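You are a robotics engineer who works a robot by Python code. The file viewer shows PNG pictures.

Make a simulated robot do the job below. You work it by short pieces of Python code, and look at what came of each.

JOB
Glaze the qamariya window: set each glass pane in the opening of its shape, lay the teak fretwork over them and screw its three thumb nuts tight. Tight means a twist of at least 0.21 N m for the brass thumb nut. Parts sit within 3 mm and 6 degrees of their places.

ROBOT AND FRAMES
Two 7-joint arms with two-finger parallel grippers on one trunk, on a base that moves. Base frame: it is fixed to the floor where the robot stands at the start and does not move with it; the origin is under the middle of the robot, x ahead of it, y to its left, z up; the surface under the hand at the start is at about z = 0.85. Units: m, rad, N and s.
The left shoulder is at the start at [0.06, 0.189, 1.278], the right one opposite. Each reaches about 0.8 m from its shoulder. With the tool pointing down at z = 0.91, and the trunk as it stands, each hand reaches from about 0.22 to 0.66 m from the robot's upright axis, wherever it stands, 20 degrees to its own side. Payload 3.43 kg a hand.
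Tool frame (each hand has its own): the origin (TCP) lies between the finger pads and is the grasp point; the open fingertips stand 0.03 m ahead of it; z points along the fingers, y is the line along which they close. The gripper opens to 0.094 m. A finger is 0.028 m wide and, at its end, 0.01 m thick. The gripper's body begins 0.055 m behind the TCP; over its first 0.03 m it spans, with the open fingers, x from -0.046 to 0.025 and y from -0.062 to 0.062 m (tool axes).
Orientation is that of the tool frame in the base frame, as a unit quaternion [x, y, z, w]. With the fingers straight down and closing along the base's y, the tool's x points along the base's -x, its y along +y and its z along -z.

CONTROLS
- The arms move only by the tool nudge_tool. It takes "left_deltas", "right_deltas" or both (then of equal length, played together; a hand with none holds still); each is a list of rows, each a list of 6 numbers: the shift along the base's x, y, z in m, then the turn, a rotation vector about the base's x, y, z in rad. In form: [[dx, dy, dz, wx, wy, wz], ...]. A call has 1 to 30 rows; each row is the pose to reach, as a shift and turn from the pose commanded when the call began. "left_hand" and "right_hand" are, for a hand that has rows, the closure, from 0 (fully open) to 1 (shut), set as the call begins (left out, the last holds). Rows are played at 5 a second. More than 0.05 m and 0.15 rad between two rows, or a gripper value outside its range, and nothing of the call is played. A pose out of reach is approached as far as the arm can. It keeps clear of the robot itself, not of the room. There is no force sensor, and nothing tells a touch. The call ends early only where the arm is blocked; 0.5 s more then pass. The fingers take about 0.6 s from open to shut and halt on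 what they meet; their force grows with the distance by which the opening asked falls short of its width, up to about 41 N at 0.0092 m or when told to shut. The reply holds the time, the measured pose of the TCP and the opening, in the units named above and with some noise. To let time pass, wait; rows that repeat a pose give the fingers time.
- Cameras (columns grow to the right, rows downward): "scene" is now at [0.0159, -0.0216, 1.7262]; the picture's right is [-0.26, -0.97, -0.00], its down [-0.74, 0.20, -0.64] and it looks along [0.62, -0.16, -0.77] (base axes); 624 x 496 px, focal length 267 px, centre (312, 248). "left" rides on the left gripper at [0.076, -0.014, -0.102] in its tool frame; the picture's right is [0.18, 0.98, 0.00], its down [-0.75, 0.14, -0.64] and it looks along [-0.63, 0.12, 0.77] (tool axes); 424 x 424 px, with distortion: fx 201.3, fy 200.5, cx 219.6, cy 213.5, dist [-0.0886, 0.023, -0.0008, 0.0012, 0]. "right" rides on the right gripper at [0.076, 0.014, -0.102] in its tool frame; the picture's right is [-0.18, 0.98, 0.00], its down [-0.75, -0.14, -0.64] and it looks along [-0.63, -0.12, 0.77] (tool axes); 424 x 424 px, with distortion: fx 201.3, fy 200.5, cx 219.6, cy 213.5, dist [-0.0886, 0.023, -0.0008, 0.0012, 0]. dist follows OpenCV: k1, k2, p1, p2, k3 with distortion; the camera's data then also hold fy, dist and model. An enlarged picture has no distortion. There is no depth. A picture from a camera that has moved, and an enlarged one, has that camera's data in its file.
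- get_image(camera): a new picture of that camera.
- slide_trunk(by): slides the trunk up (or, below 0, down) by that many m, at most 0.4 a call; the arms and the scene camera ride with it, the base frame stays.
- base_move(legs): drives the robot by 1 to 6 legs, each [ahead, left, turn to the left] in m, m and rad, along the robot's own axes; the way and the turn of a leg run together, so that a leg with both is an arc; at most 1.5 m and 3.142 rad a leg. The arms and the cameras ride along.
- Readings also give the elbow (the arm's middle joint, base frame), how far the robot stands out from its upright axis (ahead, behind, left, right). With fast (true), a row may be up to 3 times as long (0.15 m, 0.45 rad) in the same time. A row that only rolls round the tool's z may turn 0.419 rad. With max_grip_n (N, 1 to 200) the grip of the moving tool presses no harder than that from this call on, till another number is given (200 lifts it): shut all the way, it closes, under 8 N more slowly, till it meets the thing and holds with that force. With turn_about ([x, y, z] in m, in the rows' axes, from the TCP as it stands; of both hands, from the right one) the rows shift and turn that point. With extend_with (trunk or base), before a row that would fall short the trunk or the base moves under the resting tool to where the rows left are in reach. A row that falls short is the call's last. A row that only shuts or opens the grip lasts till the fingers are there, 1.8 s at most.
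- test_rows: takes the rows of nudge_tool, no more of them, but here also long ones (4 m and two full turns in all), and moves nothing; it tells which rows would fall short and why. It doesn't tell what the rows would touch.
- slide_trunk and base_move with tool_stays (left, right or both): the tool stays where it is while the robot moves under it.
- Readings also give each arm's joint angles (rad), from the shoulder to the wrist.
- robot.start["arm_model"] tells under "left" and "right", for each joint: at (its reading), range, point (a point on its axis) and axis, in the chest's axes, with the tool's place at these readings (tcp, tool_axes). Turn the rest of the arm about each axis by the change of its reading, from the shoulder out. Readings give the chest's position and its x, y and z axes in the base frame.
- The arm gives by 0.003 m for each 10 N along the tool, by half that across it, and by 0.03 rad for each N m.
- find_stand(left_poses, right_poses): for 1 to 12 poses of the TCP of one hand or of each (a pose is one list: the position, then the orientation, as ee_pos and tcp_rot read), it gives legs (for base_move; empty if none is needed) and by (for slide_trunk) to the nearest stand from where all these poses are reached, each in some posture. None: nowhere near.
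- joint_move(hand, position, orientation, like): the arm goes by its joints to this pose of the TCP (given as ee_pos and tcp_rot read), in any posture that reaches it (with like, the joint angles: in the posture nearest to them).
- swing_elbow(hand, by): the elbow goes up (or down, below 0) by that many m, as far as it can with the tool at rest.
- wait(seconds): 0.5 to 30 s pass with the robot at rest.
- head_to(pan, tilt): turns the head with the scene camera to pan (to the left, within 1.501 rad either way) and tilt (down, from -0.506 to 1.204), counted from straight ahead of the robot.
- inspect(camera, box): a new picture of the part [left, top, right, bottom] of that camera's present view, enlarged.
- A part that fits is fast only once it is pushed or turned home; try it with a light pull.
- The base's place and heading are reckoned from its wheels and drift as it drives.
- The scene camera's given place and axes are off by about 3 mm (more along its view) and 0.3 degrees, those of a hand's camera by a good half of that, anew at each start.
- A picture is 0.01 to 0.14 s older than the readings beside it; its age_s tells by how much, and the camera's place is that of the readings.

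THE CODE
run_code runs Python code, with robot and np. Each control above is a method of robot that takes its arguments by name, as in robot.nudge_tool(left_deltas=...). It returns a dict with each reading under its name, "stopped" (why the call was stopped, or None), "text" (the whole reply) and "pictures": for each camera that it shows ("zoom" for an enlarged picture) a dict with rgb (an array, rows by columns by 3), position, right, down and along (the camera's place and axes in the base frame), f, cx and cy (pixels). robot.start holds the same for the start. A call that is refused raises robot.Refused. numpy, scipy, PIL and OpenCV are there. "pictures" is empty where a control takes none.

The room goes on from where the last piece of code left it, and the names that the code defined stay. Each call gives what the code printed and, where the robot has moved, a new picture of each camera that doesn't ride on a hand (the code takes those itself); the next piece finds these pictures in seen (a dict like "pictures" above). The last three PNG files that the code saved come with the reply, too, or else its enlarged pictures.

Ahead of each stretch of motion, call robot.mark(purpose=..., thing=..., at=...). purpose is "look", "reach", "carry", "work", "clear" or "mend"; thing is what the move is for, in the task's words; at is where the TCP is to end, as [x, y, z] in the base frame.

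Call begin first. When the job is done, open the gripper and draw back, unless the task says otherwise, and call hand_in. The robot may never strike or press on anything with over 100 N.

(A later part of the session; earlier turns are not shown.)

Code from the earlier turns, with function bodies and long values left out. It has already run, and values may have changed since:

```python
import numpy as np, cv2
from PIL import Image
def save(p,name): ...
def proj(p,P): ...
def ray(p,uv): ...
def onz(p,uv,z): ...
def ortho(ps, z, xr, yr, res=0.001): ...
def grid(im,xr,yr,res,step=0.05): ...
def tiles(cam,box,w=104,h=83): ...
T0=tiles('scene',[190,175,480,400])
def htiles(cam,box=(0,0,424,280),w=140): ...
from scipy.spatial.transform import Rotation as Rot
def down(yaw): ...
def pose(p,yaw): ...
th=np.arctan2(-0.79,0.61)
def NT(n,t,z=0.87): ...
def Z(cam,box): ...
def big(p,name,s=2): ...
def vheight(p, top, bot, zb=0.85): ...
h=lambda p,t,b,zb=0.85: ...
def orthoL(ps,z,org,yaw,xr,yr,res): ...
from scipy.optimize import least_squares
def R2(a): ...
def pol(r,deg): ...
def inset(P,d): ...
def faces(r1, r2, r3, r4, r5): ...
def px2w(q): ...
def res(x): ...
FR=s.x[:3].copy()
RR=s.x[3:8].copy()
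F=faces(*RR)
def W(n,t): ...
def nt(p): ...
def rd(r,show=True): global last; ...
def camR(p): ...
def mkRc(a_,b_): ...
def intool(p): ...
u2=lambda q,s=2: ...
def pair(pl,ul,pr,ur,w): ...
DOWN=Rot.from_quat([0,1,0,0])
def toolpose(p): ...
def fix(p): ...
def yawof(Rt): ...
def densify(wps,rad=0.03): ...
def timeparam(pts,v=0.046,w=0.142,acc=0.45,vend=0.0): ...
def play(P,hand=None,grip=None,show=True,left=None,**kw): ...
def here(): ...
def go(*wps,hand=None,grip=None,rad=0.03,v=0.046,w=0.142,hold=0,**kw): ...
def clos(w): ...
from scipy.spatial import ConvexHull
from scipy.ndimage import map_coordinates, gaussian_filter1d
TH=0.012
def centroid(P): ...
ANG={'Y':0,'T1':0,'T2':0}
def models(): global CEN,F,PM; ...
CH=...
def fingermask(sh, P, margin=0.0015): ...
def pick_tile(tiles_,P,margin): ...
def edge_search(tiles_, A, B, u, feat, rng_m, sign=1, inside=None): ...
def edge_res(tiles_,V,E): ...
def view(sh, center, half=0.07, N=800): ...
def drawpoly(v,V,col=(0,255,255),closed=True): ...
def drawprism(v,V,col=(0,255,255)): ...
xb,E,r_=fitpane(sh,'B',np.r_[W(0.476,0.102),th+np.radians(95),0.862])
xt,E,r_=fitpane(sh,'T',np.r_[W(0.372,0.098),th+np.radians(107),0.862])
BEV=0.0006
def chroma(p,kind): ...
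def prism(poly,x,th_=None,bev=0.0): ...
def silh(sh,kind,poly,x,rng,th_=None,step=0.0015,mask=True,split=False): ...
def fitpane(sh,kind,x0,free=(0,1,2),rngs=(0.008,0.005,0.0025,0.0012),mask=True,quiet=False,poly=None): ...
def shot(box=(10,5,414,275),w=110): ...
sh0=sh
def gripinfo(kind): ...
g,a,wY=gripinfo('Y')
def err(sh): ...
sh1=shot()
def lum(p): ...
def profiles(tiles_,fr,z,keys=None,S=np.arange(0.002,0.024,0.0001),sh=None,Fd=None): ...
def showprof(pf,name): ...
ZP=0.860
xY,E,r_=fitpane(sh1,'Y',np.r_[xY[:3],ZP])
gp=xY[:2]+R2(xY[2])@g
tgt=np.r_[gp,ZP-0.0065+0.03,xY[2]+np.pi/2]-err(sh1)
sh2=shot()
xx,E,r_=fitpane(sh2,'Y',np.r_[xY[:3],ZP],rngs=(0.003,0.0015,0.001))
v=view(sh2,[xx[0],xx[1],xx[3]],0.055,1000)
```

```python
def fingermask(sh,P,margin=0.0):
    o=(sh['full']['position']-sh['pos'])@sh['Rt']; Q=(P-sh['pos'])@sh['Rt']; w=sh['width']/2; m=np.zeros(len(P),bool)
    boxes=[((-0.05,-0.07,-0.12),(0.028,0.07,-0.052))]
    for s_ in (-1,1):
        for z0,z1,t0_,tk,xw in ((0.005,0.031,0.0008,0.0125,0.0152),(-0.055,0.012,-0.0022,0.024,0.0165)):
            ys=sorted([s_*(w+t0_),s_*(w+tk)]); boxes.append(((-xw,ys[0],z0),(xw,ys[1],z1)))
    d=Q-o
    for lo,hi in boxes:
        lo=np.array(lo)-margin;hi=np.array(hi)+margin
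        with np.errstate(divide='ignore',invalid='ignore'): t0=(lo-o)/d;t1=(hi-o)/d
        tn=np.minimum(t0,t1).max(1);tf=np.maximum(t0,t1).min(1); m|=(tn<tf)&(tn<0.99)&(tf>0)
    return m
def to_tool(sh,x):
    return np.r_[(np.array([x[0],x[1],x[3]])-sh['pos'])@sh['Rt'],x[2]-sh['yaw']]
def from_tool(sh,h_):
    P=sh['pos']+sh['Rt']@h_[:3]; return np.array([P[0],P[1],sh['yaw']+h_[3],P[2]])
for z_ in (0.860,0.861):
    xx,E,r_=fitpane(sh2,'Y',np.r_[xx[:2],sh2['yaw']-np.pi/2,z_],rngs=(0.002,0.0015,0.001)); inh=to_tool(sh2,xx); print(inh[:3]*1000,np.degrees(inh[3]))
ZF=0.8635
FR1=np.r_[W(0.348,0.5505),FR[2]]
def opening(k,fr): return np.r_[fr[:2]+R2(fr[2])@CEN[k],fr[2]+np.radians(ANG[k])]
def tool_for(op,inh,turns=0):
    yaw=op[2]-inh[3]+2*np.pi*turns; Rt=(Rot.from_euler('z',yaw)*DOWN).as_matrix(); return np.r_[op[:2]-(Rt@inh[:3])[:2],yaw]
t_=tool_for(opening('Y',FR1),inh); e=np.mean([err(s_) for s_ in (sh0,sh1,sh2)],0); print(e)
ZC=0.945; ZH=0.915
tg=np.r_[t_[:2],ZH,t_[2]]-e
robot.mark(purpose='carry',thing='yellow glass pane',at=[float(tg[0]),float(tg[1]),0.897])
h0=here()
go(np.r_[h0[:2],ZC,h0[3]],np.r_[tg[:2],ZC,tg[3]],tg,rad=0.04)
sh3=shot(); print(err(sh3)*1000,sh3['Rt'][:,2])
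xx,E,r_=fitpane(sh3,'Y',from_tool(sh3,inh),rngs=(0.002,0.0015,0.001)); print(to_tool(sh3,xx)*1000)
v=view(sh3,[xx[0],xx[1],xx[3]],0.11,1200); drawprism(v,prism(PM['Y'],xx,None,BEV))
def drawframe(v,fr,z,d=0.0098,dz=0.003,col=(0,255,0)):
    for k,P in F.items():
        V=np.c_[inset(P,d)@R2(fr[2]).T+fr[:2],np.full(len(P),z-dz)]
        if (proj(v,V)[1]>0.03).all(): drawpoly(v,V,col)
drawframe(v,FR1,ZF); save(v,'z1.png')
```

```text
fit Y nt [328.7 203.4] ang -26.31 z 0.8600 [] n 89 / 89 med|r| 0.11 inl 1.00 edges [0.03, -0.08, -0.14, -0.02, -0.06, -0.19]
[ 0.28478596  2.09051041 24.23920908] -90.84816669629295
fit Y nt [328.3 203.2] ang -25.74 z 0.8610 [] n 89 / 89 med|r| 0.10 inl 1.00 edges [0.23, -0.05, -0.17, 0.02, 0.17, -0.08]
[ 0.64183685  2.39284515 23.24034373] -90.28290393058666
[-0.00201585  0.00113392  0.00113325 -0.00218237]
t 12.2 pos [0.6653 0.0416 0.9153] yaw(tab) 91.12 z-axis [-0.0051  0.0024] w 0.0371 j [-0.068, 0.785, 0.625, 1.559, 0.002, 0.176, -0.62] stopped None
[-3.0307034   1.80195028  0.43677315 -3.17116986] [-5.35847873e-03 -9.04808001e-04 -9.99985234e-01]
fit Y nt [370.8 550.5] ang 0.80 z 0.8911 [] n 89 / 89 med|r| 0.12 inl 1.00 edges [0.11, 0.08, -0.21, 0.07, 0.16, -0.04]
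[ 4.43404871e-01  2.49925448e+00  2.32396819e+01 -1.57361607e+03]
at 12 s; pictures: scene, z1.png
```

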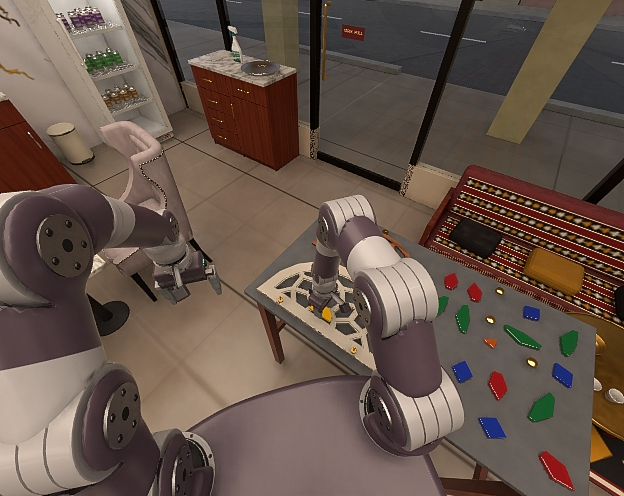

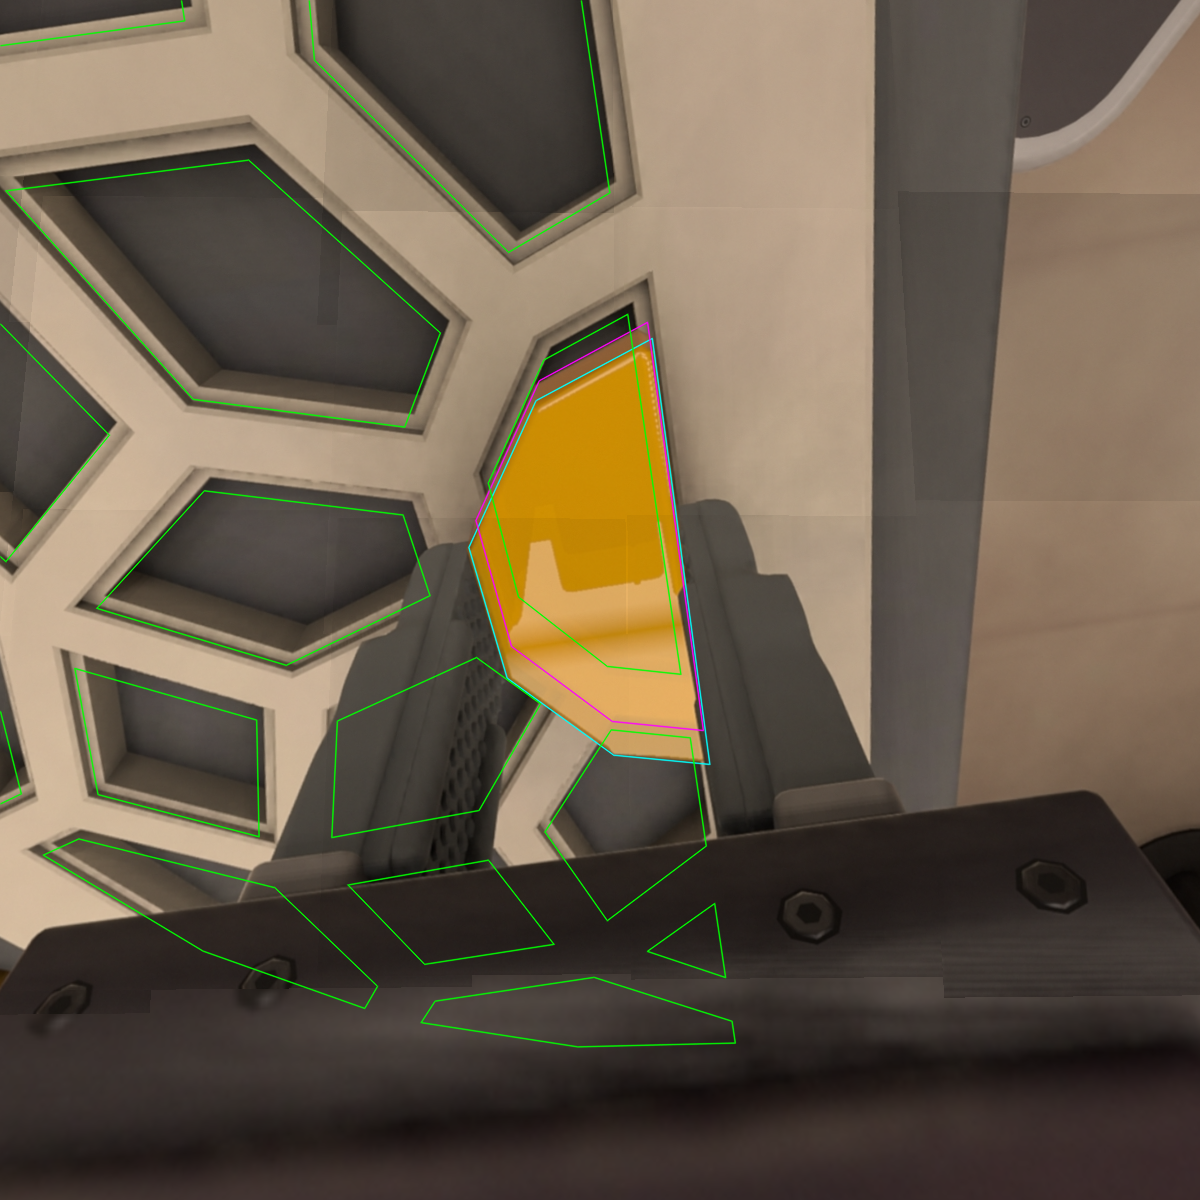

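```python
D_LEDGE=0.0098; H_LEDGE=0.003
placed={}
def hullmask(p0,V,P,margin):
    uv,d=proj(p0,V)
    if (d<=0.01).any(): return np.zeros(len(P),bool)
    H=ConvexHull(uv); q,dq=proj(p0,P); dist=(q@H.equations[:,:2].T+H.equations[:,2]).max(1); return dist<margin*p0['f']/dq
def frameV(fr,RRx=None,dl=None):
    Fx=F if RRx is None else faces(*RRx)
    V=np.vstack([inset(P,D_LEDGE if dl is None else dl) for P in Fx.values()])
    Rm=Rot.from_euler('z',fr[2]).as_matrix()
    if len(fr)>4: Rm=Rot.from_rotvec([fr[4],fr[5],0]).as_matrix()@Rm
    return np.c_[V,np.full(len(V),-H_LEDGE)]@Rm.T+np.array([fr[0],fr[1],fr[3]])
def seatedV(k,fr): 
    op=opening(k,fr); return prism(PM[k[0]],np.r_[op,fr[3]-H_LEDGE+TH])
def frameE(sh,fr,rng,occ=(),maxd=0.2,step=0.004):
    V=frameV(fr); ia=[];ib=[];u=[];ins=[];i0=0; cam=sh['tiles'][0]['position']
    for k,P in F.items():
        n=len(P)
        if k not in placed:
            for a in range(n):
                A,B=V[i0+a],V[i0+(a+1)%n]; L_=np.linalg.norm(B-A); e=(B-A)/L_; nn=np.array([-e[1],e[0],0])
                for s_ in np.arange(0.004,L_-0.0039,step):
                    Q=A+e*s_
                    if (cam-Q)@nn/(cam[2]-Q[2])>-0.7 and np.linalg.norm((cam-Q)[:2])<maxd: ia.append(i0+a);ib.append(i0+(a+1)%n);u.append(s_/L_);ins.append(Q+nn*0.005)
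        i0+=n
    ia,ib,u,ins=map(np.array,(ia,ib,u,ins)); P=V[ia]+(V[ib]-V[ia])*u[:,None]
    m=fingermask(sh,P,0.002) if 'pos' in sh else np.zeros(len(P),bool)
    for O in list(occ)+[seatedV(k,fr) for k in placed]: m|=hullmask(sh['tiles'][0],O,P,0.0025)
    ia,ib,u,ins=ia[~m],ib[~m],u[~m],ins[~m]
    o=edge_search(sh['tiles'],V[ia],V[ib],u,lum,rng,sign=-1,inside=ins); o=[e for e in o if e[4]>0.04]
    k=np.array([e[0] for e in o],int)
    return dict(ia=ia[k],ib=ib[k],u=u[k],ti=np.array([e[1] for e in o]),q=np.array([e[2] for e in o]),n=np.array([e[3] for e in o]),sc=np.array([e[5] for e in o]),tot=len(u))
def fitframe(sh,fr0,occ=(),free=(0,1,2,3),rngs=(0.005,0.003,0.0015,0.001),maxd=0.2,quiet=False):
    x=np.array(fr0,float); free=list(free)
    for rng in rngs:
        E=frameE(sh,x,rng,occ,maxd)
        def f(y):
            z=x.copy(); z[free]=y; return edge_res(sh['tiles'],frameV(z),E)
        s=least_squares(f,x[free],loss='cauchy',f_scale=max(0.25,rng*200),x_scale=np.array([1,1,10,1,10,10])[free]*1e-3); x[free]=s.x
    r_=s.fun
    if not quiet: print('frame nt',np.round(nt(x)*1000,1),'ang %.2f'%np.degrees(x[2]-th),'z %.4f'%x[3],np.round(x[4:],4),'n',len(r_),'/',E['tot'],'med|r| %.2f mean %.2f inl %.2f'%(np.median(abs(r_)),np.median(r_),np.mean(abs(r_)<0.5)))
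    return x,E,r_
held=prism(PM['Y'],xx)
fr,E,r_=fitframe(sh3,np.r_[FR1,ZF],[held])
fr6,E,r_=fitframe(sh3,np.r_[fr,0,0],[held],free=range(6),rngs=(0.0015,0.001))
# refine the pattern (r3 fixed as the scale) with hand view and first scene view
shS=dict(tiles=T0); frS,ES,rS=fitframe(shS,np.r_[FR,0.864],maxd=2,free=(0,1,2),rngs=(0.002,0.0015))
def f(y):
    RRx=np.r_[y[0:2],RR[2],y[2:4]]
    return np.r_[edge_res(sh3['tiles'],frameV(y[5:11],RRx,y[4]),E),0.5*edge_res(T0,frameV(y[11:17],RRx,y[4]),ES)]
s=least_squares(f,np.r_[RR[[0,1,3,4]],D_LEDGE,fr6,frS,0,0],loss='soft_l1',f_scale=0.2,x_scale=1e-3)
print(RR,np.round(s.x,5),np.median(abs(s.fun)))
showprof(profiles(sh3['tiles'],fr,fr[3],sh=sh3,keys=[k for k in F if k!='Y']),'z2.png')
```

```text
frame nt [346.6 548.4] ang 0.94 z 0.8612 [] n 183 / 322 med|r| 0.11 mean -0.09 inl 0.93
frame nt [346.6 548.6] ang 0.87 z 0.8612 [-0.0017  0.0034] n 183 / 322 med|r| 0.08 mean -0.07 inl 0.95
frame nt [340.3 554.9] ang 0.74 z 0.8640 [] n 591 / 591 med|r| 0.17 mean 0.05 inl 0.98
[0.05616802 0.10886967 0.15641562 0.18759739 0.21726793] [ 0.05565  0.10927  0.18823  0.21753  0.00973  0.64601  0.06097 -0.89722
  0.8608  -0.00239  0.0033   0.65031  0.0698  -0.8985   0.85994  0.00449
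 -0.00118] 0.016825088711865954
at 12 s; pictures: z2.png
```

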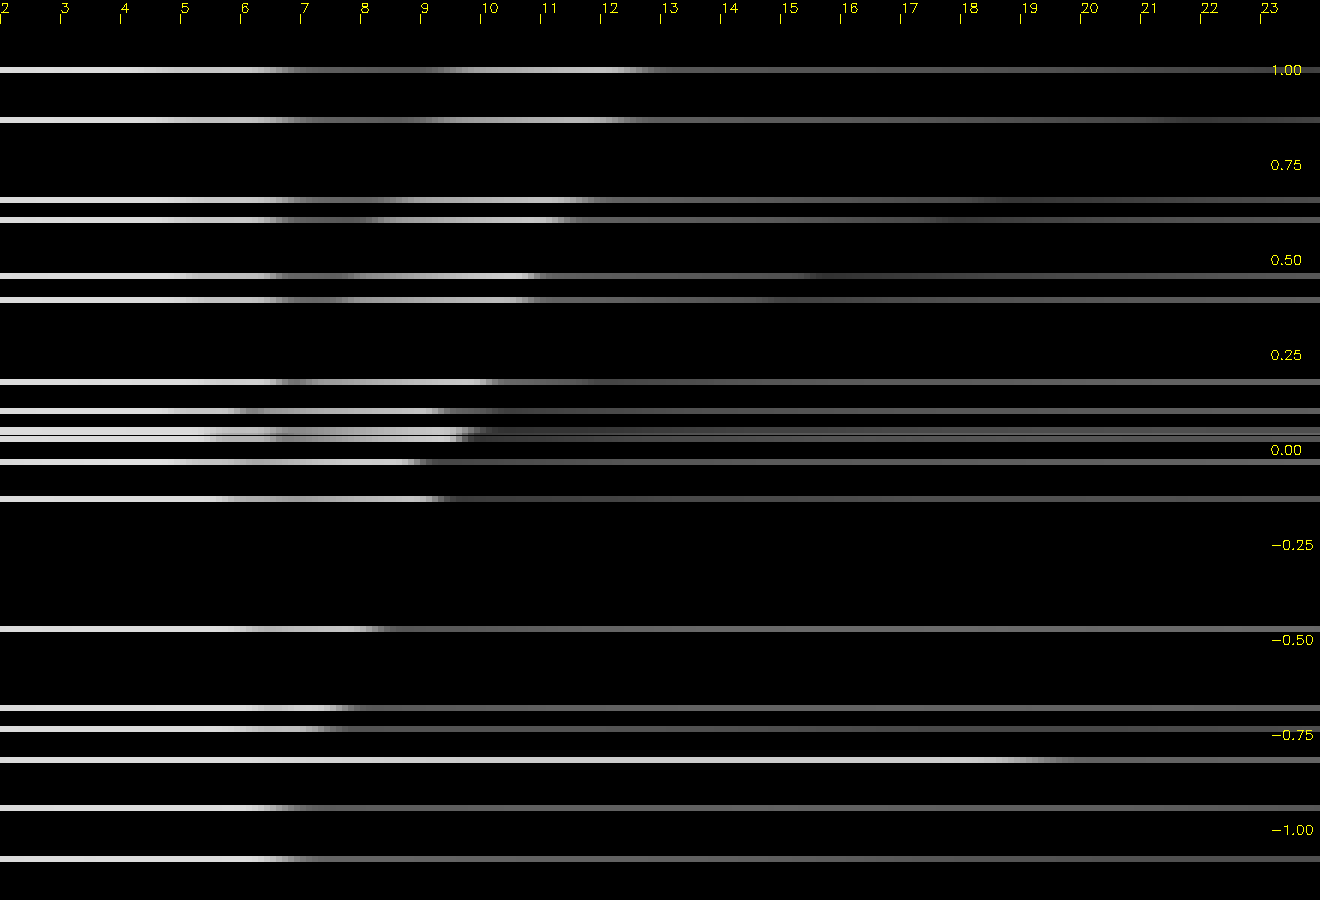

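```python
RR=np.r_[s.x[0:2],RR[2],s.x[2:4]]; D_LEDGE=s.x[4]; d_pane=0.0081; models()
for z_ in (0.859,0.860,0.861):
    x2,E,r_=fitpane(sh2,'Y',np.r_[from_tool(sh2,inh)[:3],z_],rngs=(0.0015,0.001)); print(to_tool(sh2,x2)[:3]*1000)
for s_ in (sh0,sh1): fitpane(s_,'Y',np.r_[xY[:3],0.86],free=(0,1,2,3),rngs=(0.002,0.0015,0.001))
inh[2]=0.0243
xx,E,r_=fitpane(sh3,'Y',from_tool(sh3,inh),rngs=(0.0015,0.001)); inh=to_tool(sh3,xx); print(inh[:3]*1000,np.degrees(inh[3]))
fr,E,r_=fitframe(sh3,fr,[prism(PM['Y'],xx)],rngs=(0.0015,0.001))
def correction(sh,xx,op):
    dyaw=(op[2]-xx[2]+np.pi)%(2*np.pi)-np.pi
    newtool=op[:2]+R2(dyaw)@(sh['pos'][:2]-xx[:2]); return np.r_[newtool-sh['pos'][:2],0,dyaw]
c_=correction(sh3,xx,opening('Y',fr)); dz=(fr[3]-H_LEDGE+TH)-xx[3]; print(c_*1000,dz)
h0=here()
go(h0+c_+[0,0,dz+0.012,0],h0+c_+[0,0,dz-0.0005,0],v=0.010,rad=0.004)
sh4=shot(); print(err(sh4)*1000)
xx,E,r_=fitpane(sh4,'Y',from_tool(sh4,inh),rngs=(0.002,0.0015,0.001)); print(to_tool(sh4,xx)*1000)
fr4,E,r_=fitframe(sh4,fr,[prism(PM['Y'],xx)],rngs=(0.003,0.0015,0.001))
print(correction(sh4,xx,opening('Y',fr4))*1000,(fr4[3]-H_LEDGE+TH)-xx[3])
v=view(sh4,[xx[0],xx[1],xx[3]],0.06,1000); save(v,'z1.png')
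```

```text
fit Y nt [329.1 203.5] ang -26.72 z 0.8590 [] n 99 / 99 med|r| 0.28 inl 0.85 edges [-0.3, -0.16, -0.17, -0.22, -0.52, -0.32]
[-0.03725542  1.78884813 25.23814153]
fit Y nt [328.7 203.2] ang -26.53 z 0.8600 [] n 90 / 90 med|r| 0.16 inl 1.00 edges [-0.11, -0.08, -0.1, -0.06, -0.24, -0.23]
[ 0.40828858  1.99518007 24.23929594]
fit Y nt [328.3 203. ] ang -25.96 z 0.8610 [] n 89 / 89 med|r| 0.08 inl 1.00 edges [0.08, -0.05, -0.13, -0.0, 0.0, -0.13]
[ 0.75243208  2.29535637 23.24040292]
fit Y nt [328.1 204.7] ang -25.59 z 0.8631 [] n 99 / 99 med|r| 0.09 inl 1.00 edges [0.24, -0.08, -0.28, 0.15, None, -0.05]
fit Y nt [326.9 204.3] ang -25.52 z 0.8618 [] n 124 / 124 med|r| 0.07 inl 1.00 edges [0.14, -0.01, -0.24, -0.03, 0.26, -0.05]
fit Y nt [371.2 550.8] ang -0.04 z 0.8900 [] n 89 / 89 med|r| 0.18 inl 0.99 edges [-0.25, 0.07, -0.15, 0.0, -0.25, -0.19]
[ 0.18753621  2.09287833 24.29705017] -91.00774091690602
frame nt [346.6 548.5] ang 0.96 z 0.8609 [] n 182 / 321 med|r| 0.06 mean 0.01 inl 1.00
[-1.92967334 -0.52118694  0.         17.425346  ] -0.020083502052252844
t 13.3 pos [0.6644 0.0405 0.8955] yaw(tab) 92.20 z-axis [0.0012 0.0026] w 0.0374 j [-0.066, 0.841, 0.632, 1.52, 0.016, 0.148, -0.658] stopped None
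[-1.69497144  1.96225291  4.33092222 -0.49668046]
fit Y nt [371.3 550.3] ang 0.99 z 0.8733 [] n 94 / 94 med|r| 0.25 inl 0.83 edges [-0.44, -0.18, -0.02, -0.23, -0.81, -0.33]
[ 1.27603247e-01  1.91330388e+00  2.42968425e+01 -1.59051261e+03]
frame nt [347.2 549.7] ang 0.89 z 0.8617 [] n 143 / 303 med|r| 0.09 mean 0.03 inl 1.00
[-0.2959448   0.08468559  0.         -1.68494641] -0.0025733971870629535
at 13 s; pictures: scene, z1.png
```

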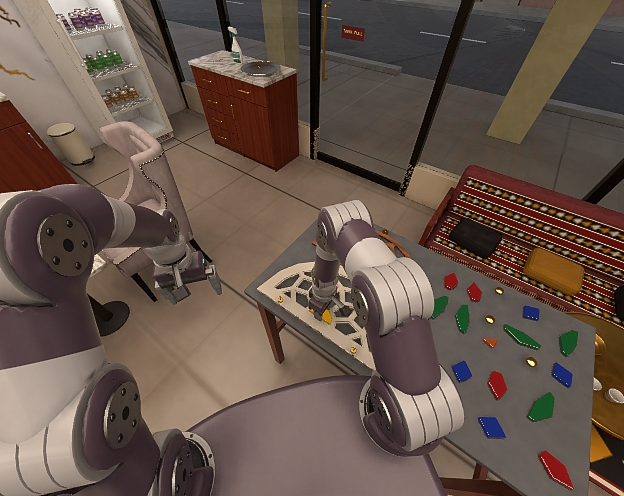

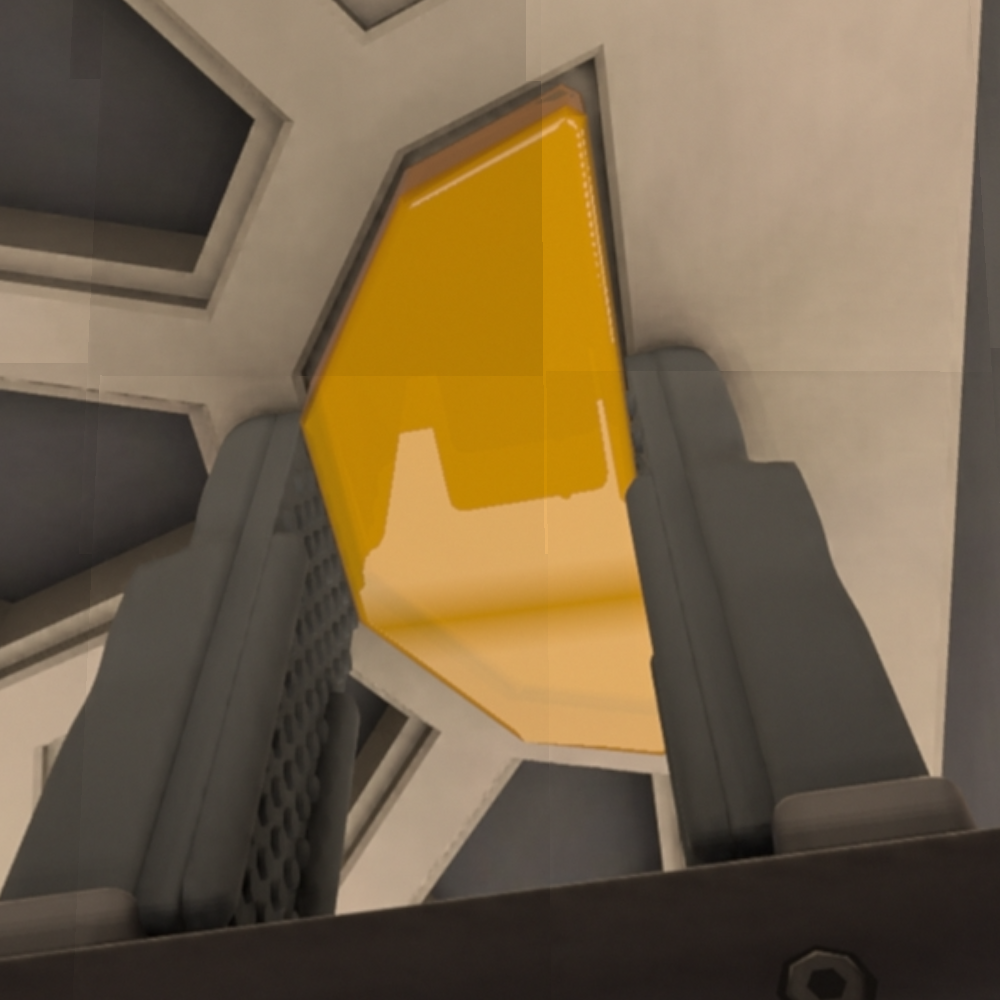

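```python
def tview(sh,c=(0,0,0.025),half=0.055,N=800):
    return view(sh,sh['pos']+sh['Rt']@np.array(c),half,N)
a3=tview(sh3)['rgb'];a4=tview(sh4)['rgb'];a2=tview(sh2)['rgb']
save(dict(rgb=np.hstack([a3,a4])),'z1.png')
for s_ in (sh2,sh3,sh4):
    x6,E,r_=fitpane(s_,'Y',from_tool(s_,inh),free=(0,1,2,3),rngs=(0.002,0.0015,0.001)); print(to_tool(s_,x6)[:3]*1000)
v=view(sh4,[xx[0],xx[1],xx[3]],0.055,1300); drawprism(v,prism(PM['Y'],xx,None,BEV)); drawframe(v,fr4,fr4[3],0.0066,0.0005); save(v,'z2.png')
print(last['text'])
```

```text
fit Y nt [328.2 203. ] ang -25.75 z 0.8614 [] n 89 / 89 med|r| 0.09 inl 1.00 edges [0.15, -0.04, -0.14, 0.01, 0.09, -0.08]
[ 0.88480012  2.40646789 22.87124574]
fit Y nt [370.8 550.2] ang 0.81 z 0.8915 [] n 89 / 89 med|r| 0.09 inl 1.00 edges [0.05, 0.09, -0.17, 0.06, 0.08, -0.05]
[ 0.71140672  2.52399204 22.82644816]
fit Y nt [370.6 549.2] ang 2.27 z 0.8762 [] n 89 / 89 med|r| 0.05 inl 1.00 edges [0.06, -0.06, 0.03, 0.03, -0.05, -0.03]
[ 1.1921167   2.66274412 21.41125251]
clock: 13.3
left_ee_pos: [0.6684, 0.3697, 1.1683]
left_tcp_rot: [0.006, 1.0, 0.001, -0.001]
left_width: 0.094
left_joint angles: [-0.07, 0.305, 0.162, 1.955, -0.002, 0.717, 0.072]
left_elbow: [0.4683, 0.3879, 1.5557]
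right_ee_pos: [0.6644, 0.0405, 0.8955]
right_tcp_rot: [-0.341, 0.94, 0.001, 0.001]
right_width: 0.0374
right_joint angles: [-0.066, 0.841, 0.632, 1.52, 0.016, 0.148, -0.658]
right_elbow: [0.5894, 0.0359, 1.3648]
right joints allow a turn about the tool's z of: [3.665, -2.269]
trunk travel left (down, up): [-0.85, 0.14]
robot x, y, heading: [0.251, 0.2125, -0.018]
stands out: [0.464, 0.255, 0.259, 0.259]
chest position: [0.2533, 0.2109, 1.2785]
chest axes: [[0.9999, -0.0122, -0.0005], [0.0122, 0.9999, 0.0001], [0.0005, -0.0001, 1.0]]
head pan, tilt: [-0.262, 0.878]
at 13 s; pictures: z1.png, z2.png
```

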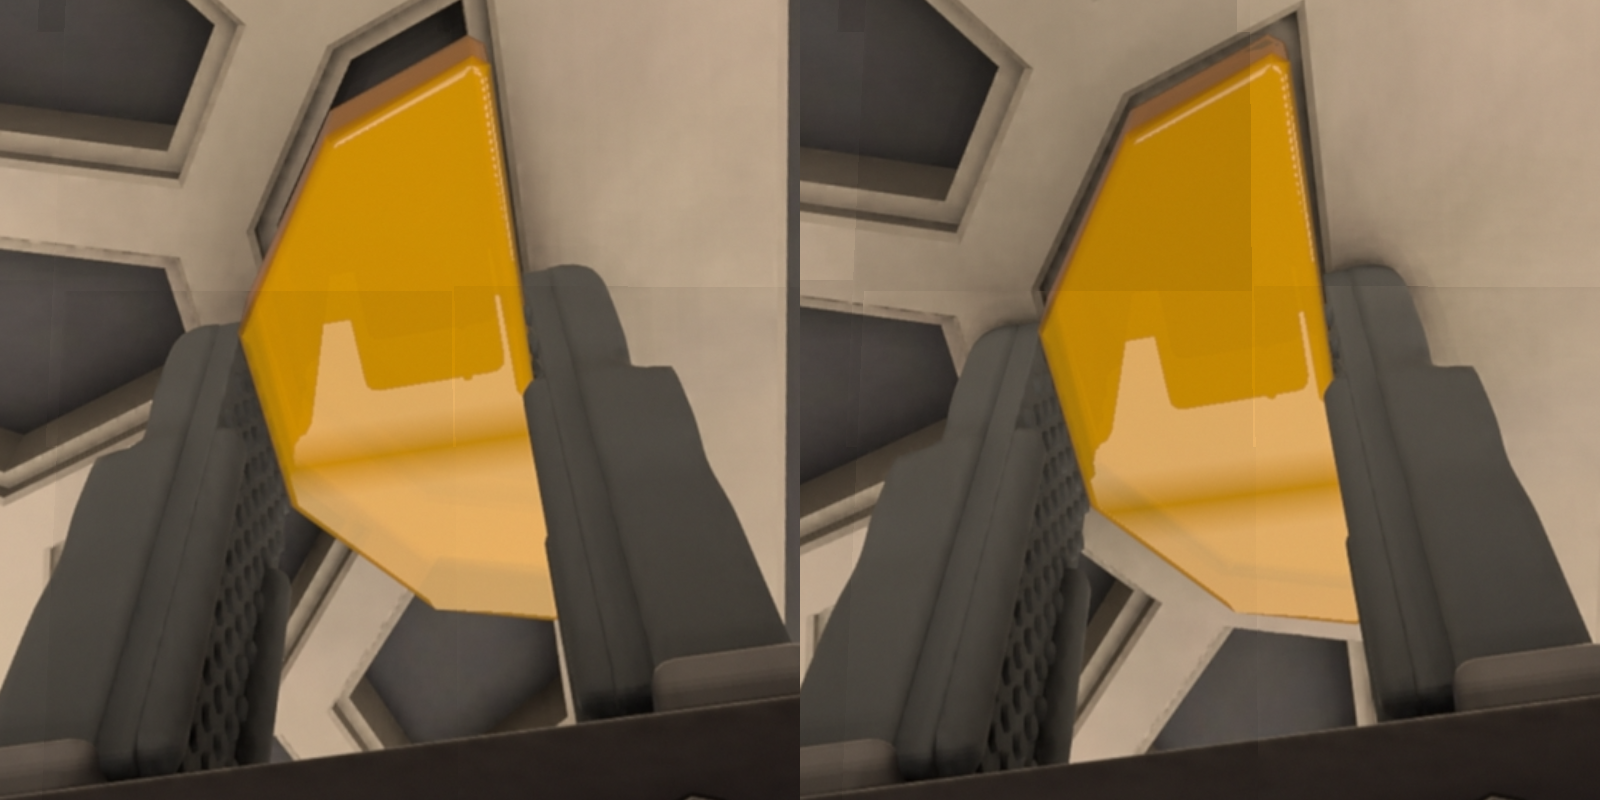

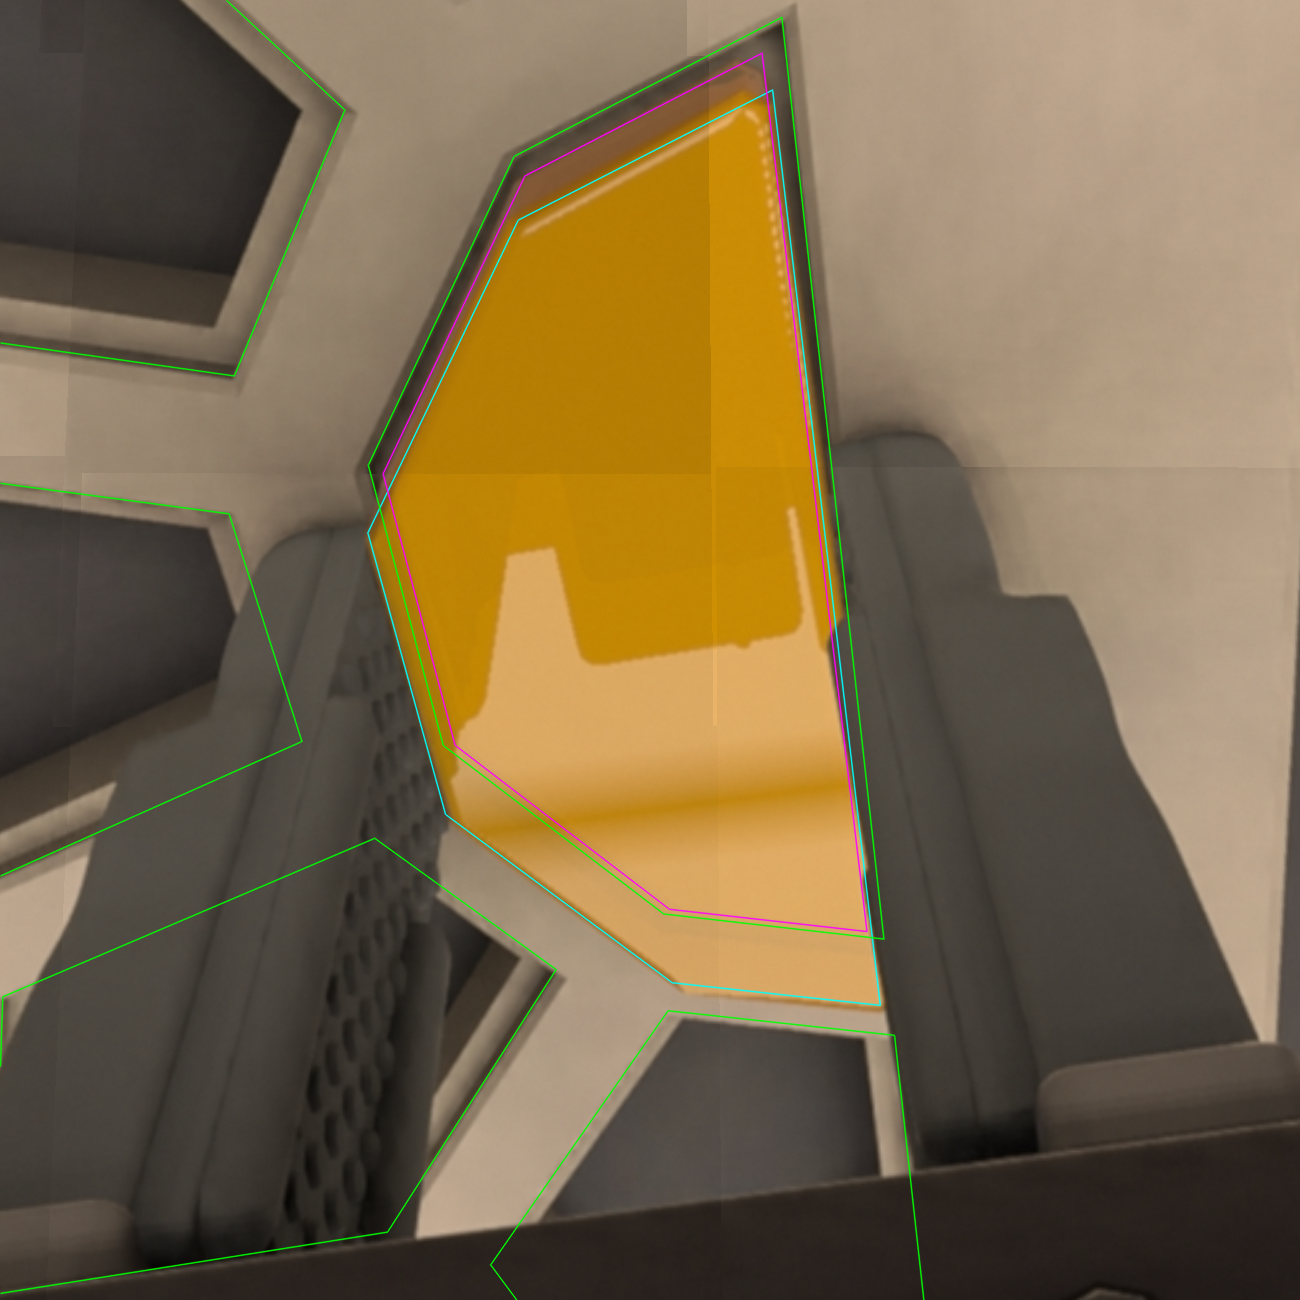

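```python
def enh(im,g=0.6):
    im=im.astype(np.float32); lo,hi=np.percentile(im,1),np.percentile(im,99.5); return (np.clip((im-lo)/(hi-lo),0,1)**g*255).astype(np.uint8)
def hz(sh,P,px=70):
    uv,_=proj(sh['full'],np.array(P)); l=int(np.clip(uv[0]-px/2,0,424-px));t=int(np.clip(uv[1]-px/2,0,424-px)); return fix(Z('right',[l,t,l+px,t+px]))
V=prism(PM['Y'],xx)
zs=[hz(sh4,(V[0]+V[1])/2),hz(sh4,(V[4]+V[5])/2)]
big(np.hstack([zs[0]['rgb'],zs[1]['rgb']]),'z1.png',2.2)
b_=view(sh2,sh2['pos']+sh2['Rt']@np.array([0.03,0,0.025]),0.025,800); c_=view(sh2,sh2['pos']+sh2['Rt']@np.array([-0.03,0,0.025]),0.025,800)
save(dict(rgb=np.hstack([enh(b_['rgb']),enh(c_['rgb'],1.0)])),'z2.png')
```

```text
at 13 s; pictures: z1.png, z2.png
```

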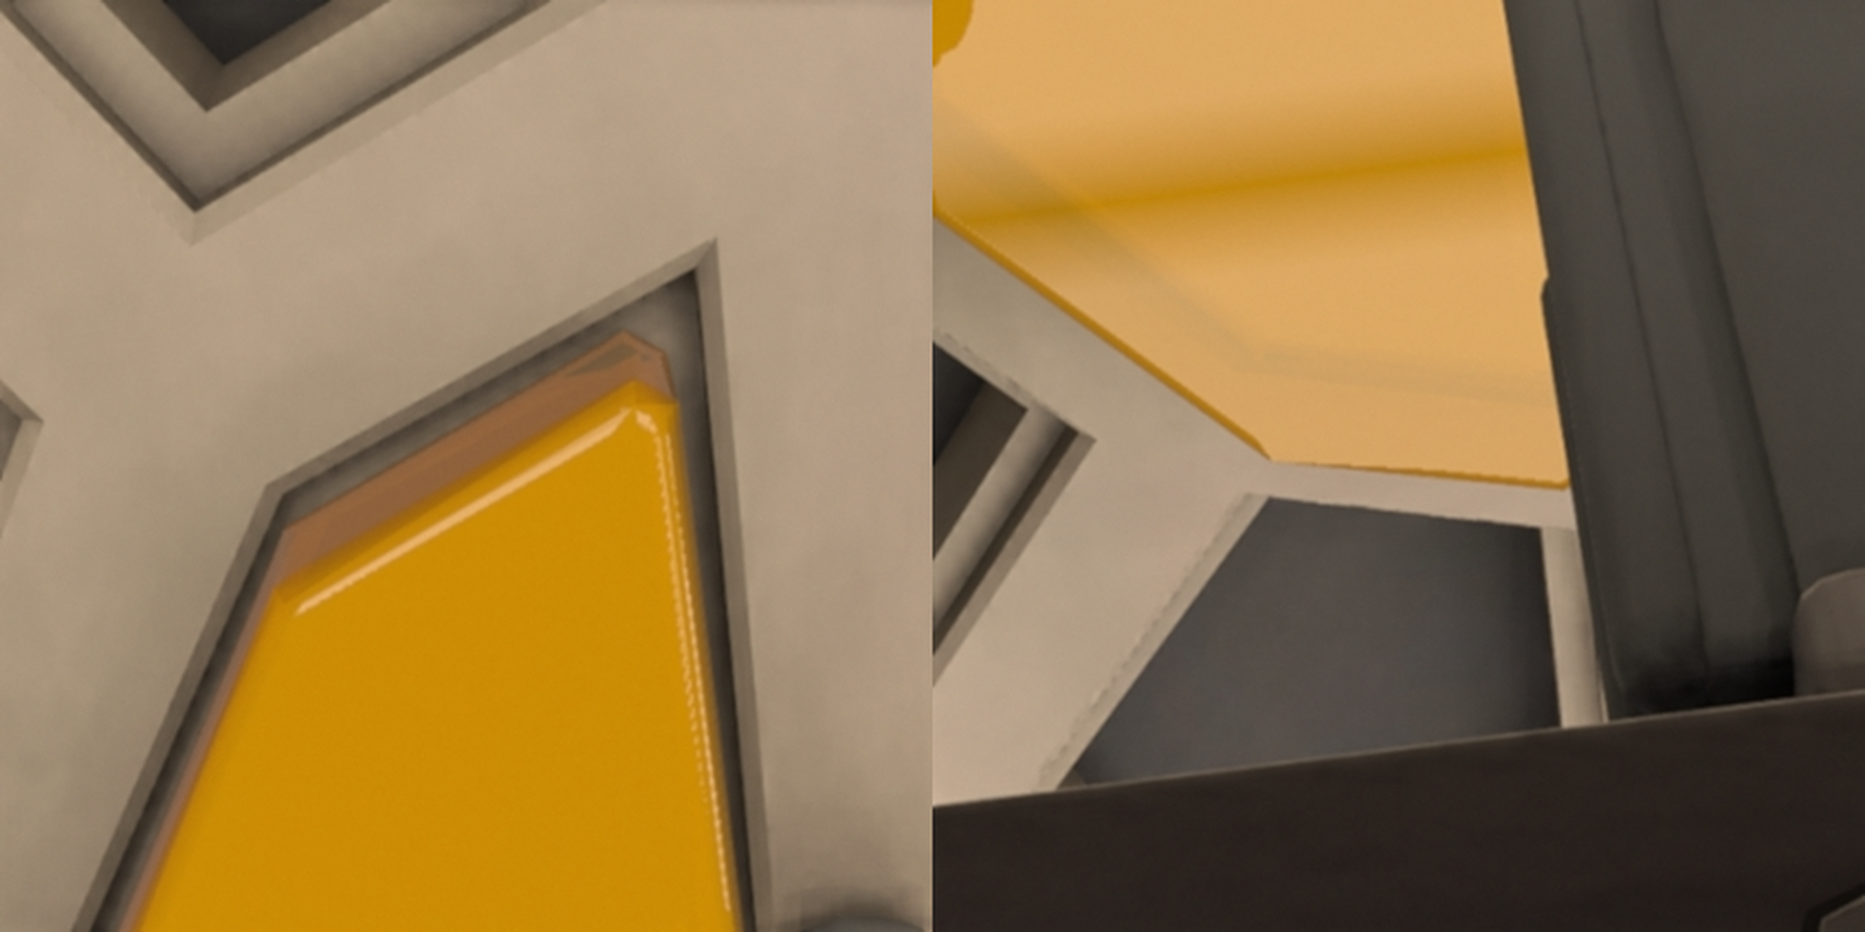

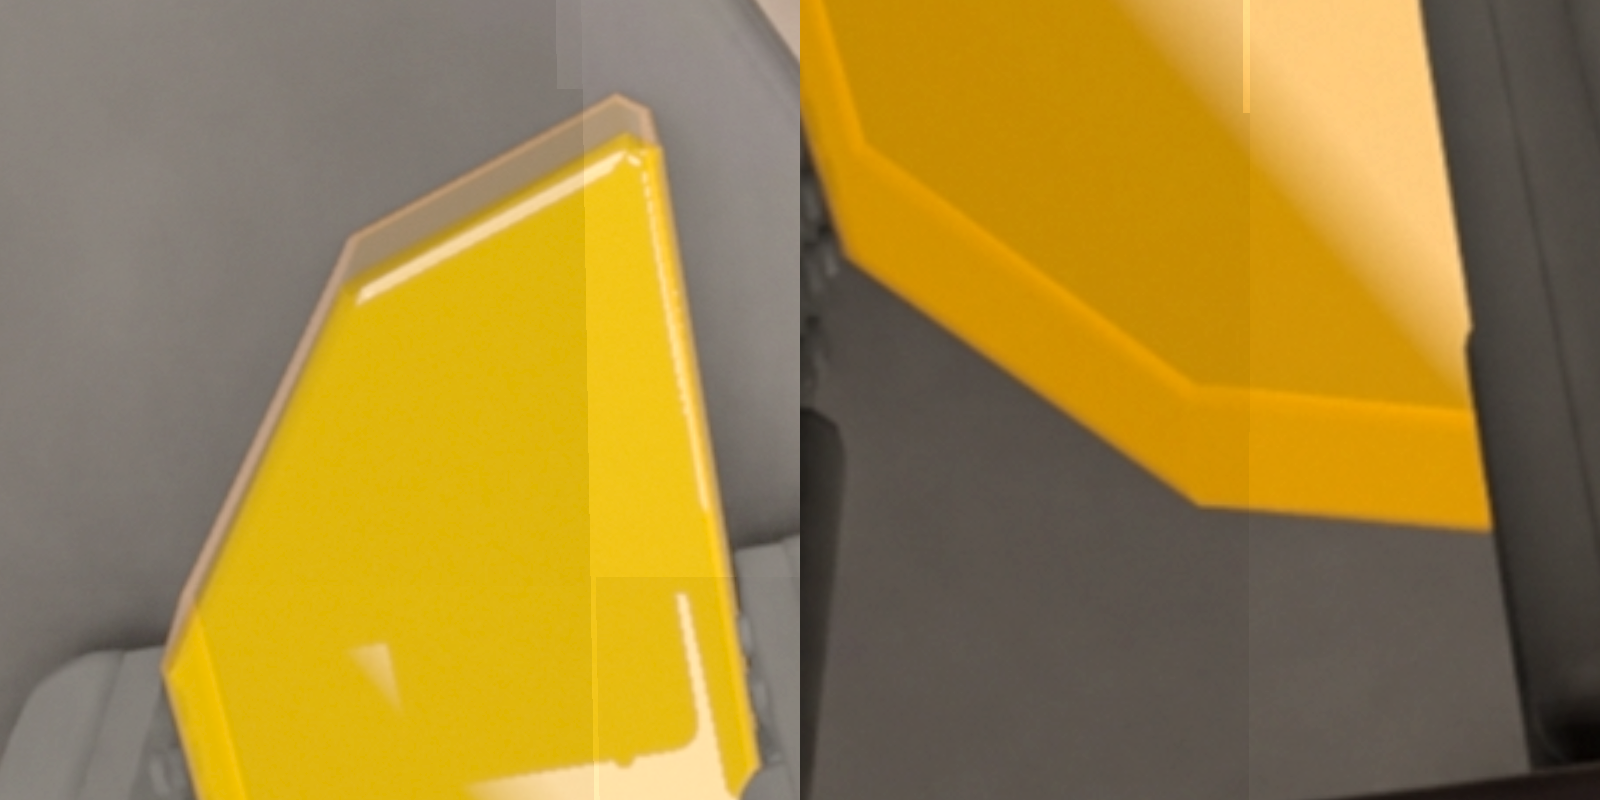

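```python
CHF=0.001
def chroma(p,kind):
    key='c3'+kind
    if key not in p:
        im=cv2.GaussianBlur(p['rgb'].astype(np.float32),(0,0),0.6); p[key]=im@CH[kind].astype(np.float32)
    return p[key]
REFK={'Y':'Y','K':'K3','G':'G3','B':'B2','T':'T1'}
def ppoly(kind,d): k=REFK[kind]; return (inset(F[k],d)-CEN[k])@R2(np.radians(ANG[k]))
def cprism(kind,x,par=None):
    d,c,t=(d_pane,CHF,TH) if par is None else par
    Pi,Po=ppoly(kind,d+c),ppoly(kind,d); n=len(Po)
    V=np.vstack([np.c_[Pi,np.zeros(n)],np.c_[Po,np.full(n,-c)],np.c_[Po,np.full(n,-t+c)],np.c_[Pi,np.full(n,-t)]])
    Rm=Rot.from_euler('z',x[2]).as_matrix()
    if len(x)>4: Rm=Rot.from_rotvec([x[4],x[5],0]).as_matrix()@Rm
    return V@Rm.T+np.array([x[0],x[1],x[3]])
def silh2(sh,kind,x,rng,step=0.0012,thr=1.2,occ=()):
    V=cprism(kind,x); n=len(V)//4; tiles_=sh['tiles']; cam=tiles_[0]['position']; out=[]; tot=0; cen=V.mean(0)
    for a in range(n):
        b=(a+1)%n; best=None
        for l in range(4):
            A,B=V[l*n+a],V[l*n+b]; m=np.cross(A-cam,B-cam); m/=np.linalg.norm(m); m*=np.sign((cen-A)@m)
            sc_=((V[[a,n+a,2*n+a,3*n+a]]-A)@m).min()
            if best is None or sc_>best[0]: best=(sc_,l)
        l=best[1]; A,B=V[l*n+a],V[l*n+b]; L_=np.linalg.norm(B-A); u=np.arange(0.003,L_-0.0029,step)/L_
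        if len(u)==0: continue
        P=A+np.outer(u,B-A); ok=~fingermask(sh,P) if 'pos' in sh else np.ones(len(u),bool)
        for O in occ: ok&=~hullmask(tiles_[0],O,P,0.001)
        ti=pick_tile(tiles_,P,10); ok&=ti>=0; tot+=ok.sum()
        for j in np.where(ok)[0]:
            p=tiles_[ti[j]]; (uv,uv2,ci),d=proj(p,np.array([P[j],P[j]+(B-A)*1e-3,cen]))
            tg=(uv2-uv)/np.linalg.norm(uv2-uv); nn=np.array([tg[1],-tg[0]]); nn*=np.sign((uv-ci)@nn)
            sc=p['f']/d[0]; Lp=max(2.5,rng*sc); s_=np.arange(-np.ceil(Lp)-4,Lp+4.01,0.5)
            q=uv+s_[None,:,None]*nn+np.array([-4,-2,0,2,4])[:,None,None]*tg
            g=-2*gaussian_filter1d(map_coordinates(chroma(p,kind),[q[...,1],q[...,0]],order=1,mode='nearest').mean(0),1.2,order=1)
            pk=np.where((g[1:-1]>=g[:-2])&(g[1:-1]>g[2:])&(g[1:-1]>max(thr,0.06*g.max()))&(abs(s_[1:-1])<=Lp))[0]
            if len(pk)==0: continue
            m=pk[-1]+1; den=g[m-1]-2*g[m]+g[m+1]; s0=s_[m]+0.25*(g[m-1]-g[m+1])/den
            out.append((l*n+a,l*n+b,u[j],ti[j],uv+s0*nn,nn,sc,g[m]))
    E={k:np.array([e[i] for e in out]) for i,k in enumerate(('ia','ib','u','ti','q','n','sc','g'))}; E['tot']=tot; return E
def fit2(sh,kind,x0,free=(0,1,2),rngs=(0.002,0.0012),quiet=False,occ=(),thr=1.2):
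    x=np.array(x0,float); free=list(free); n=len(PM[kind])
    for rng in rngs:
        E=silh2(sh,kind,x,rng,occ=occ,thr=thr)
        def f(y):
            z=x.copy(); z[free]=y; return edge_res(sh['tiles'],cprism(kind,z),E)
        s=least_squares(f,x[free],loss='soft_l1',f_scale=0.3,x_scale=np.array([1,1,30,1,30,30])[free]*1e-3); x[free]=s.x
    r_=s.fun
    if not quiet: print('fit2',kind,'nt',np.round(nt(x)*1000,1),'ang %.2f'%np.degrees(x[2]-th),'z %.4f'%x[3],np.round(x[4:],3),'n',len(r_),'/',E['tot'],'med %.2f inl %.2f'%(np.median(abs(r_)),np.mean(abs(r_)<0.4)),[(round(float(np.median(r_[E['ia']%n==a])),2),int(E['ia'][E['ia']%n==a][0]//n)) if (E['ia']%n==a).any() else None for a in range(n)])
    return x,E,r_
d_pane=0.0077; models()
items=[]
for i,(s_,kind,x0) in enumerate([(sh0,'Y',xY),(sh1,'Y',xY),(sh2,'Y',from_tool(sh2,inh)),(sh0,'T',xt),(sh1,'T',xt),(sh0,'B',xb)]):
    x1,_,_=fitpane(s_,kind,np.r_[x0[:3],0.86],quiet=True); x1,E,r_=fit2(s_,kind,x1); items.append((s_,kind,x1,E))
def zrel(s_): return s_['pos'][2]-s_['cmd'][2]-0.001
def f(y):
    return np.concatenate([edge_res(s_['tiles'],cprism(kind,np.r_[y[4+3*i:7+3*i],y[3]+zrel(s_)],y[:3]),E) for i,(s_,kind,x1,E) in enumerate(items)])
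s=least_squares(f,np.r_[d_pane,CHF,TH,0.86,np.concatenate([it[2][:3] for it in items])],loss='soft_l1',f_scale=0.1,x_scale=1e-3)
print(s.x[:4]*1000,np.median(abs(s.fun)))
```

```text
fit2 Y nt [328.1 205.9] ang -25.45 z 0.8600 [] n 126 / 126 med 0.07 inl 1.00 [(0.14, 2), (-0.07, 2), (0.14, 2), (0.07, 1), None, (0.05, 1)]
fit2 Y nt [327.6 205.1] ang -25.55 z 0.8600 [] n 157 / 157 med 0.09 inl 0.93 [(0.04, 2), (0.71, 2), (0.07, 1), (0.09, 1), (0.15, 1), (0.07, 1)]
fit2 Y nt [328.7 203.9] ang -25.21 z 0.8600 [] n 114 / 114 med 0.04 inl 1.00 [(0.06, 2), (-0.08, 2), (0.03, 1), (0.01, 1), (-0.03, 1), (-0.03, 1)]
fit2 T nt [373.3  98.2] ang 110.95 z 0.8600 [] n 86 / 86 med 0.12 inl 1.00 [(-0.11, 1), (-0.1, 1), (-0.15, 2)]
fit2 T nt [373.   97.3] ang 110.82 z 0.8600 [] n 86 / 86 med 0.10 inl 1.00 [(-0.09, 1), (-0.1, 1), (-0.14, 2)]
fit2 B nt [478.7 101.8] ang 96.78 z 0.8600 [] n 136 / 136 med 0.04 inl 1.00 [(0.04, 1), (0.06, 1), (0.02, 2), (0.04, 2)]
[  7.58735925  -6.0422348   -1.84893047 851.71279013] 0.0635182775460764
at 13 s; pictures: none, as the robot has not moved
```

```python
for c0,t0_ in ((0.001,0.012),(0.0015,0.012),(0.0008,0.011),(0.001,0.013)):
    s=least_squares(lambda y:f(np.r_[y[0],c0,t0_,y[1:]]),np.r_[d_pane,0.86,np.concatenate([it[2][:3] for it in items])],loss='soft_l1',f_scale=0.1,x_scale=1e-3); print(c0,t0_,s.x[:2]*1000,s.cost)
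d_pane=0.0076; models()
x2,E,r_=fit2(sh2,'Y',items[2][2],free=(0,1,2,3)); print(to_tool(sh2,x2)[:3]*1000,np.degrees(to_tool(sh2,x2)[3]))
x2,E,r_=fit2(sh2,'Y',np.r_[x2[:3],0.8597]); inh=to_tool(sh2,x2); print(inh[:3]*1000,np.degrees(inh[3]))
print('at hover',correction(sh3,from_tool(sh3,inh),opening('Y',fr))*1000,'used',c_*1000)
c4=correction(sh4,from_tool(sh4,inh),opening('Y',fr4)); print('now',c4*1000,nt(c4)*1000,(fr4[3]-H_LEDGE+TH)-from_tool(sh4,inh)[3])
```

```text
0.001 0.012 [  7.5720651  858.80329067] 2.702542772764096
0.0015 0.012 [  7.505235   859.49175268] 4.449224502937082
0.0008 0.011 [  7.53355829 858.74521512] 3.5018515267692996
0.001 0.013 [  7.6547002  858.78707889] 3.1332379637555468
fit2 Y nt [328.8 204.2] ang -25.11 z 0.8596 [] n 113 / 113 med 0.04 inl 1.00 [(0.02, 2), (-0.07, 2), (0.05, 1), (0.01, 1), (-0.06, 1), (-0.02, 1)]
[-0.51341019  2.30918303 24.66411294] -89.6540644582362
fit2 Y nt [328.8 204.2] ang -25.04 z 0.8597 [] n 113 / 113 med 0.04 inl 1.00 [(0.05, 2), (-0.07, 2), (0.05, 1), (0.01, 1), (-0.03, 1), (-0.01, 1)]
[-0.47088409  2.34834273 24.53817928] -89.58162684402785
Traceback (most recent call last):
  File "code27", line 7, in <module>
    print('at hover',correction(sh3,from_tool(sh3,inh),opening('Y',fr))*1000,'used',c_*1000)
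                                                                                    ~~^~~~~
TypeError: unsupported operand type(s) for *: 'dict' and 'int'
at 13 s; pictures: none, as the robot has not moved
```

```python
print('at hover',correction(sh3,from_tool(sh3,inh),opening('Y',fr))*1000)
c4=correction(sh4,from_tool(sh4,inh),opening('Y',fr4)); print('now',c4*1000,nt(c4)*1000,(fr4[3]-H_LEDGE+TH)-from_tool(sh4,inh)[3])
x4,E,r_=fit2(sh4,'Y',np.r_[from_tool(sh4,inh),0,0],free=(0,1,2,3),thr=4); print(to_tool(sh4,x4)[:3]*1000,np.degrees(to_tool(sh4,x4)[3]))
print(correction(sh4,x4,opening('Y',fr4))*1000)
v=view(sh4,[x4[0],x4[1],x4[3]],0.055,1300); V=cprism('Y',from_tool(sh4,inh)); drawpoly(v,V[6:12]); drawpoly(v,V[12:18],(255,0,255)); drawframe(v,fr4,fr4[3],0.0066,0.0005); save(v,'z2.png')
```

```text
at hover [-2.36351788 -1.12003919  0.         -7.46504008]
now [ -0.57743478  -0.61386687   0.         -28.70321942] [ 0.1329725  -0.83221498] -0.0023349590149146504
fit2 Y nt [370.5 551.3] ang 2.93 z 0.8740 [0. 0.] n 113 / 113 med 0.13 inl 0.79 [(-0.54, 2), (0.39, 2), (-0.01, 1), (0.01, 1), (-0.08, 1), (0.07, 1)]
[-0.93217502  2.665171   23.64942419] -89.18236069362307
[ -0.76274913  -1.15073253   0.         -35.67172833]
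at 13 s; pictures: z2.png
```

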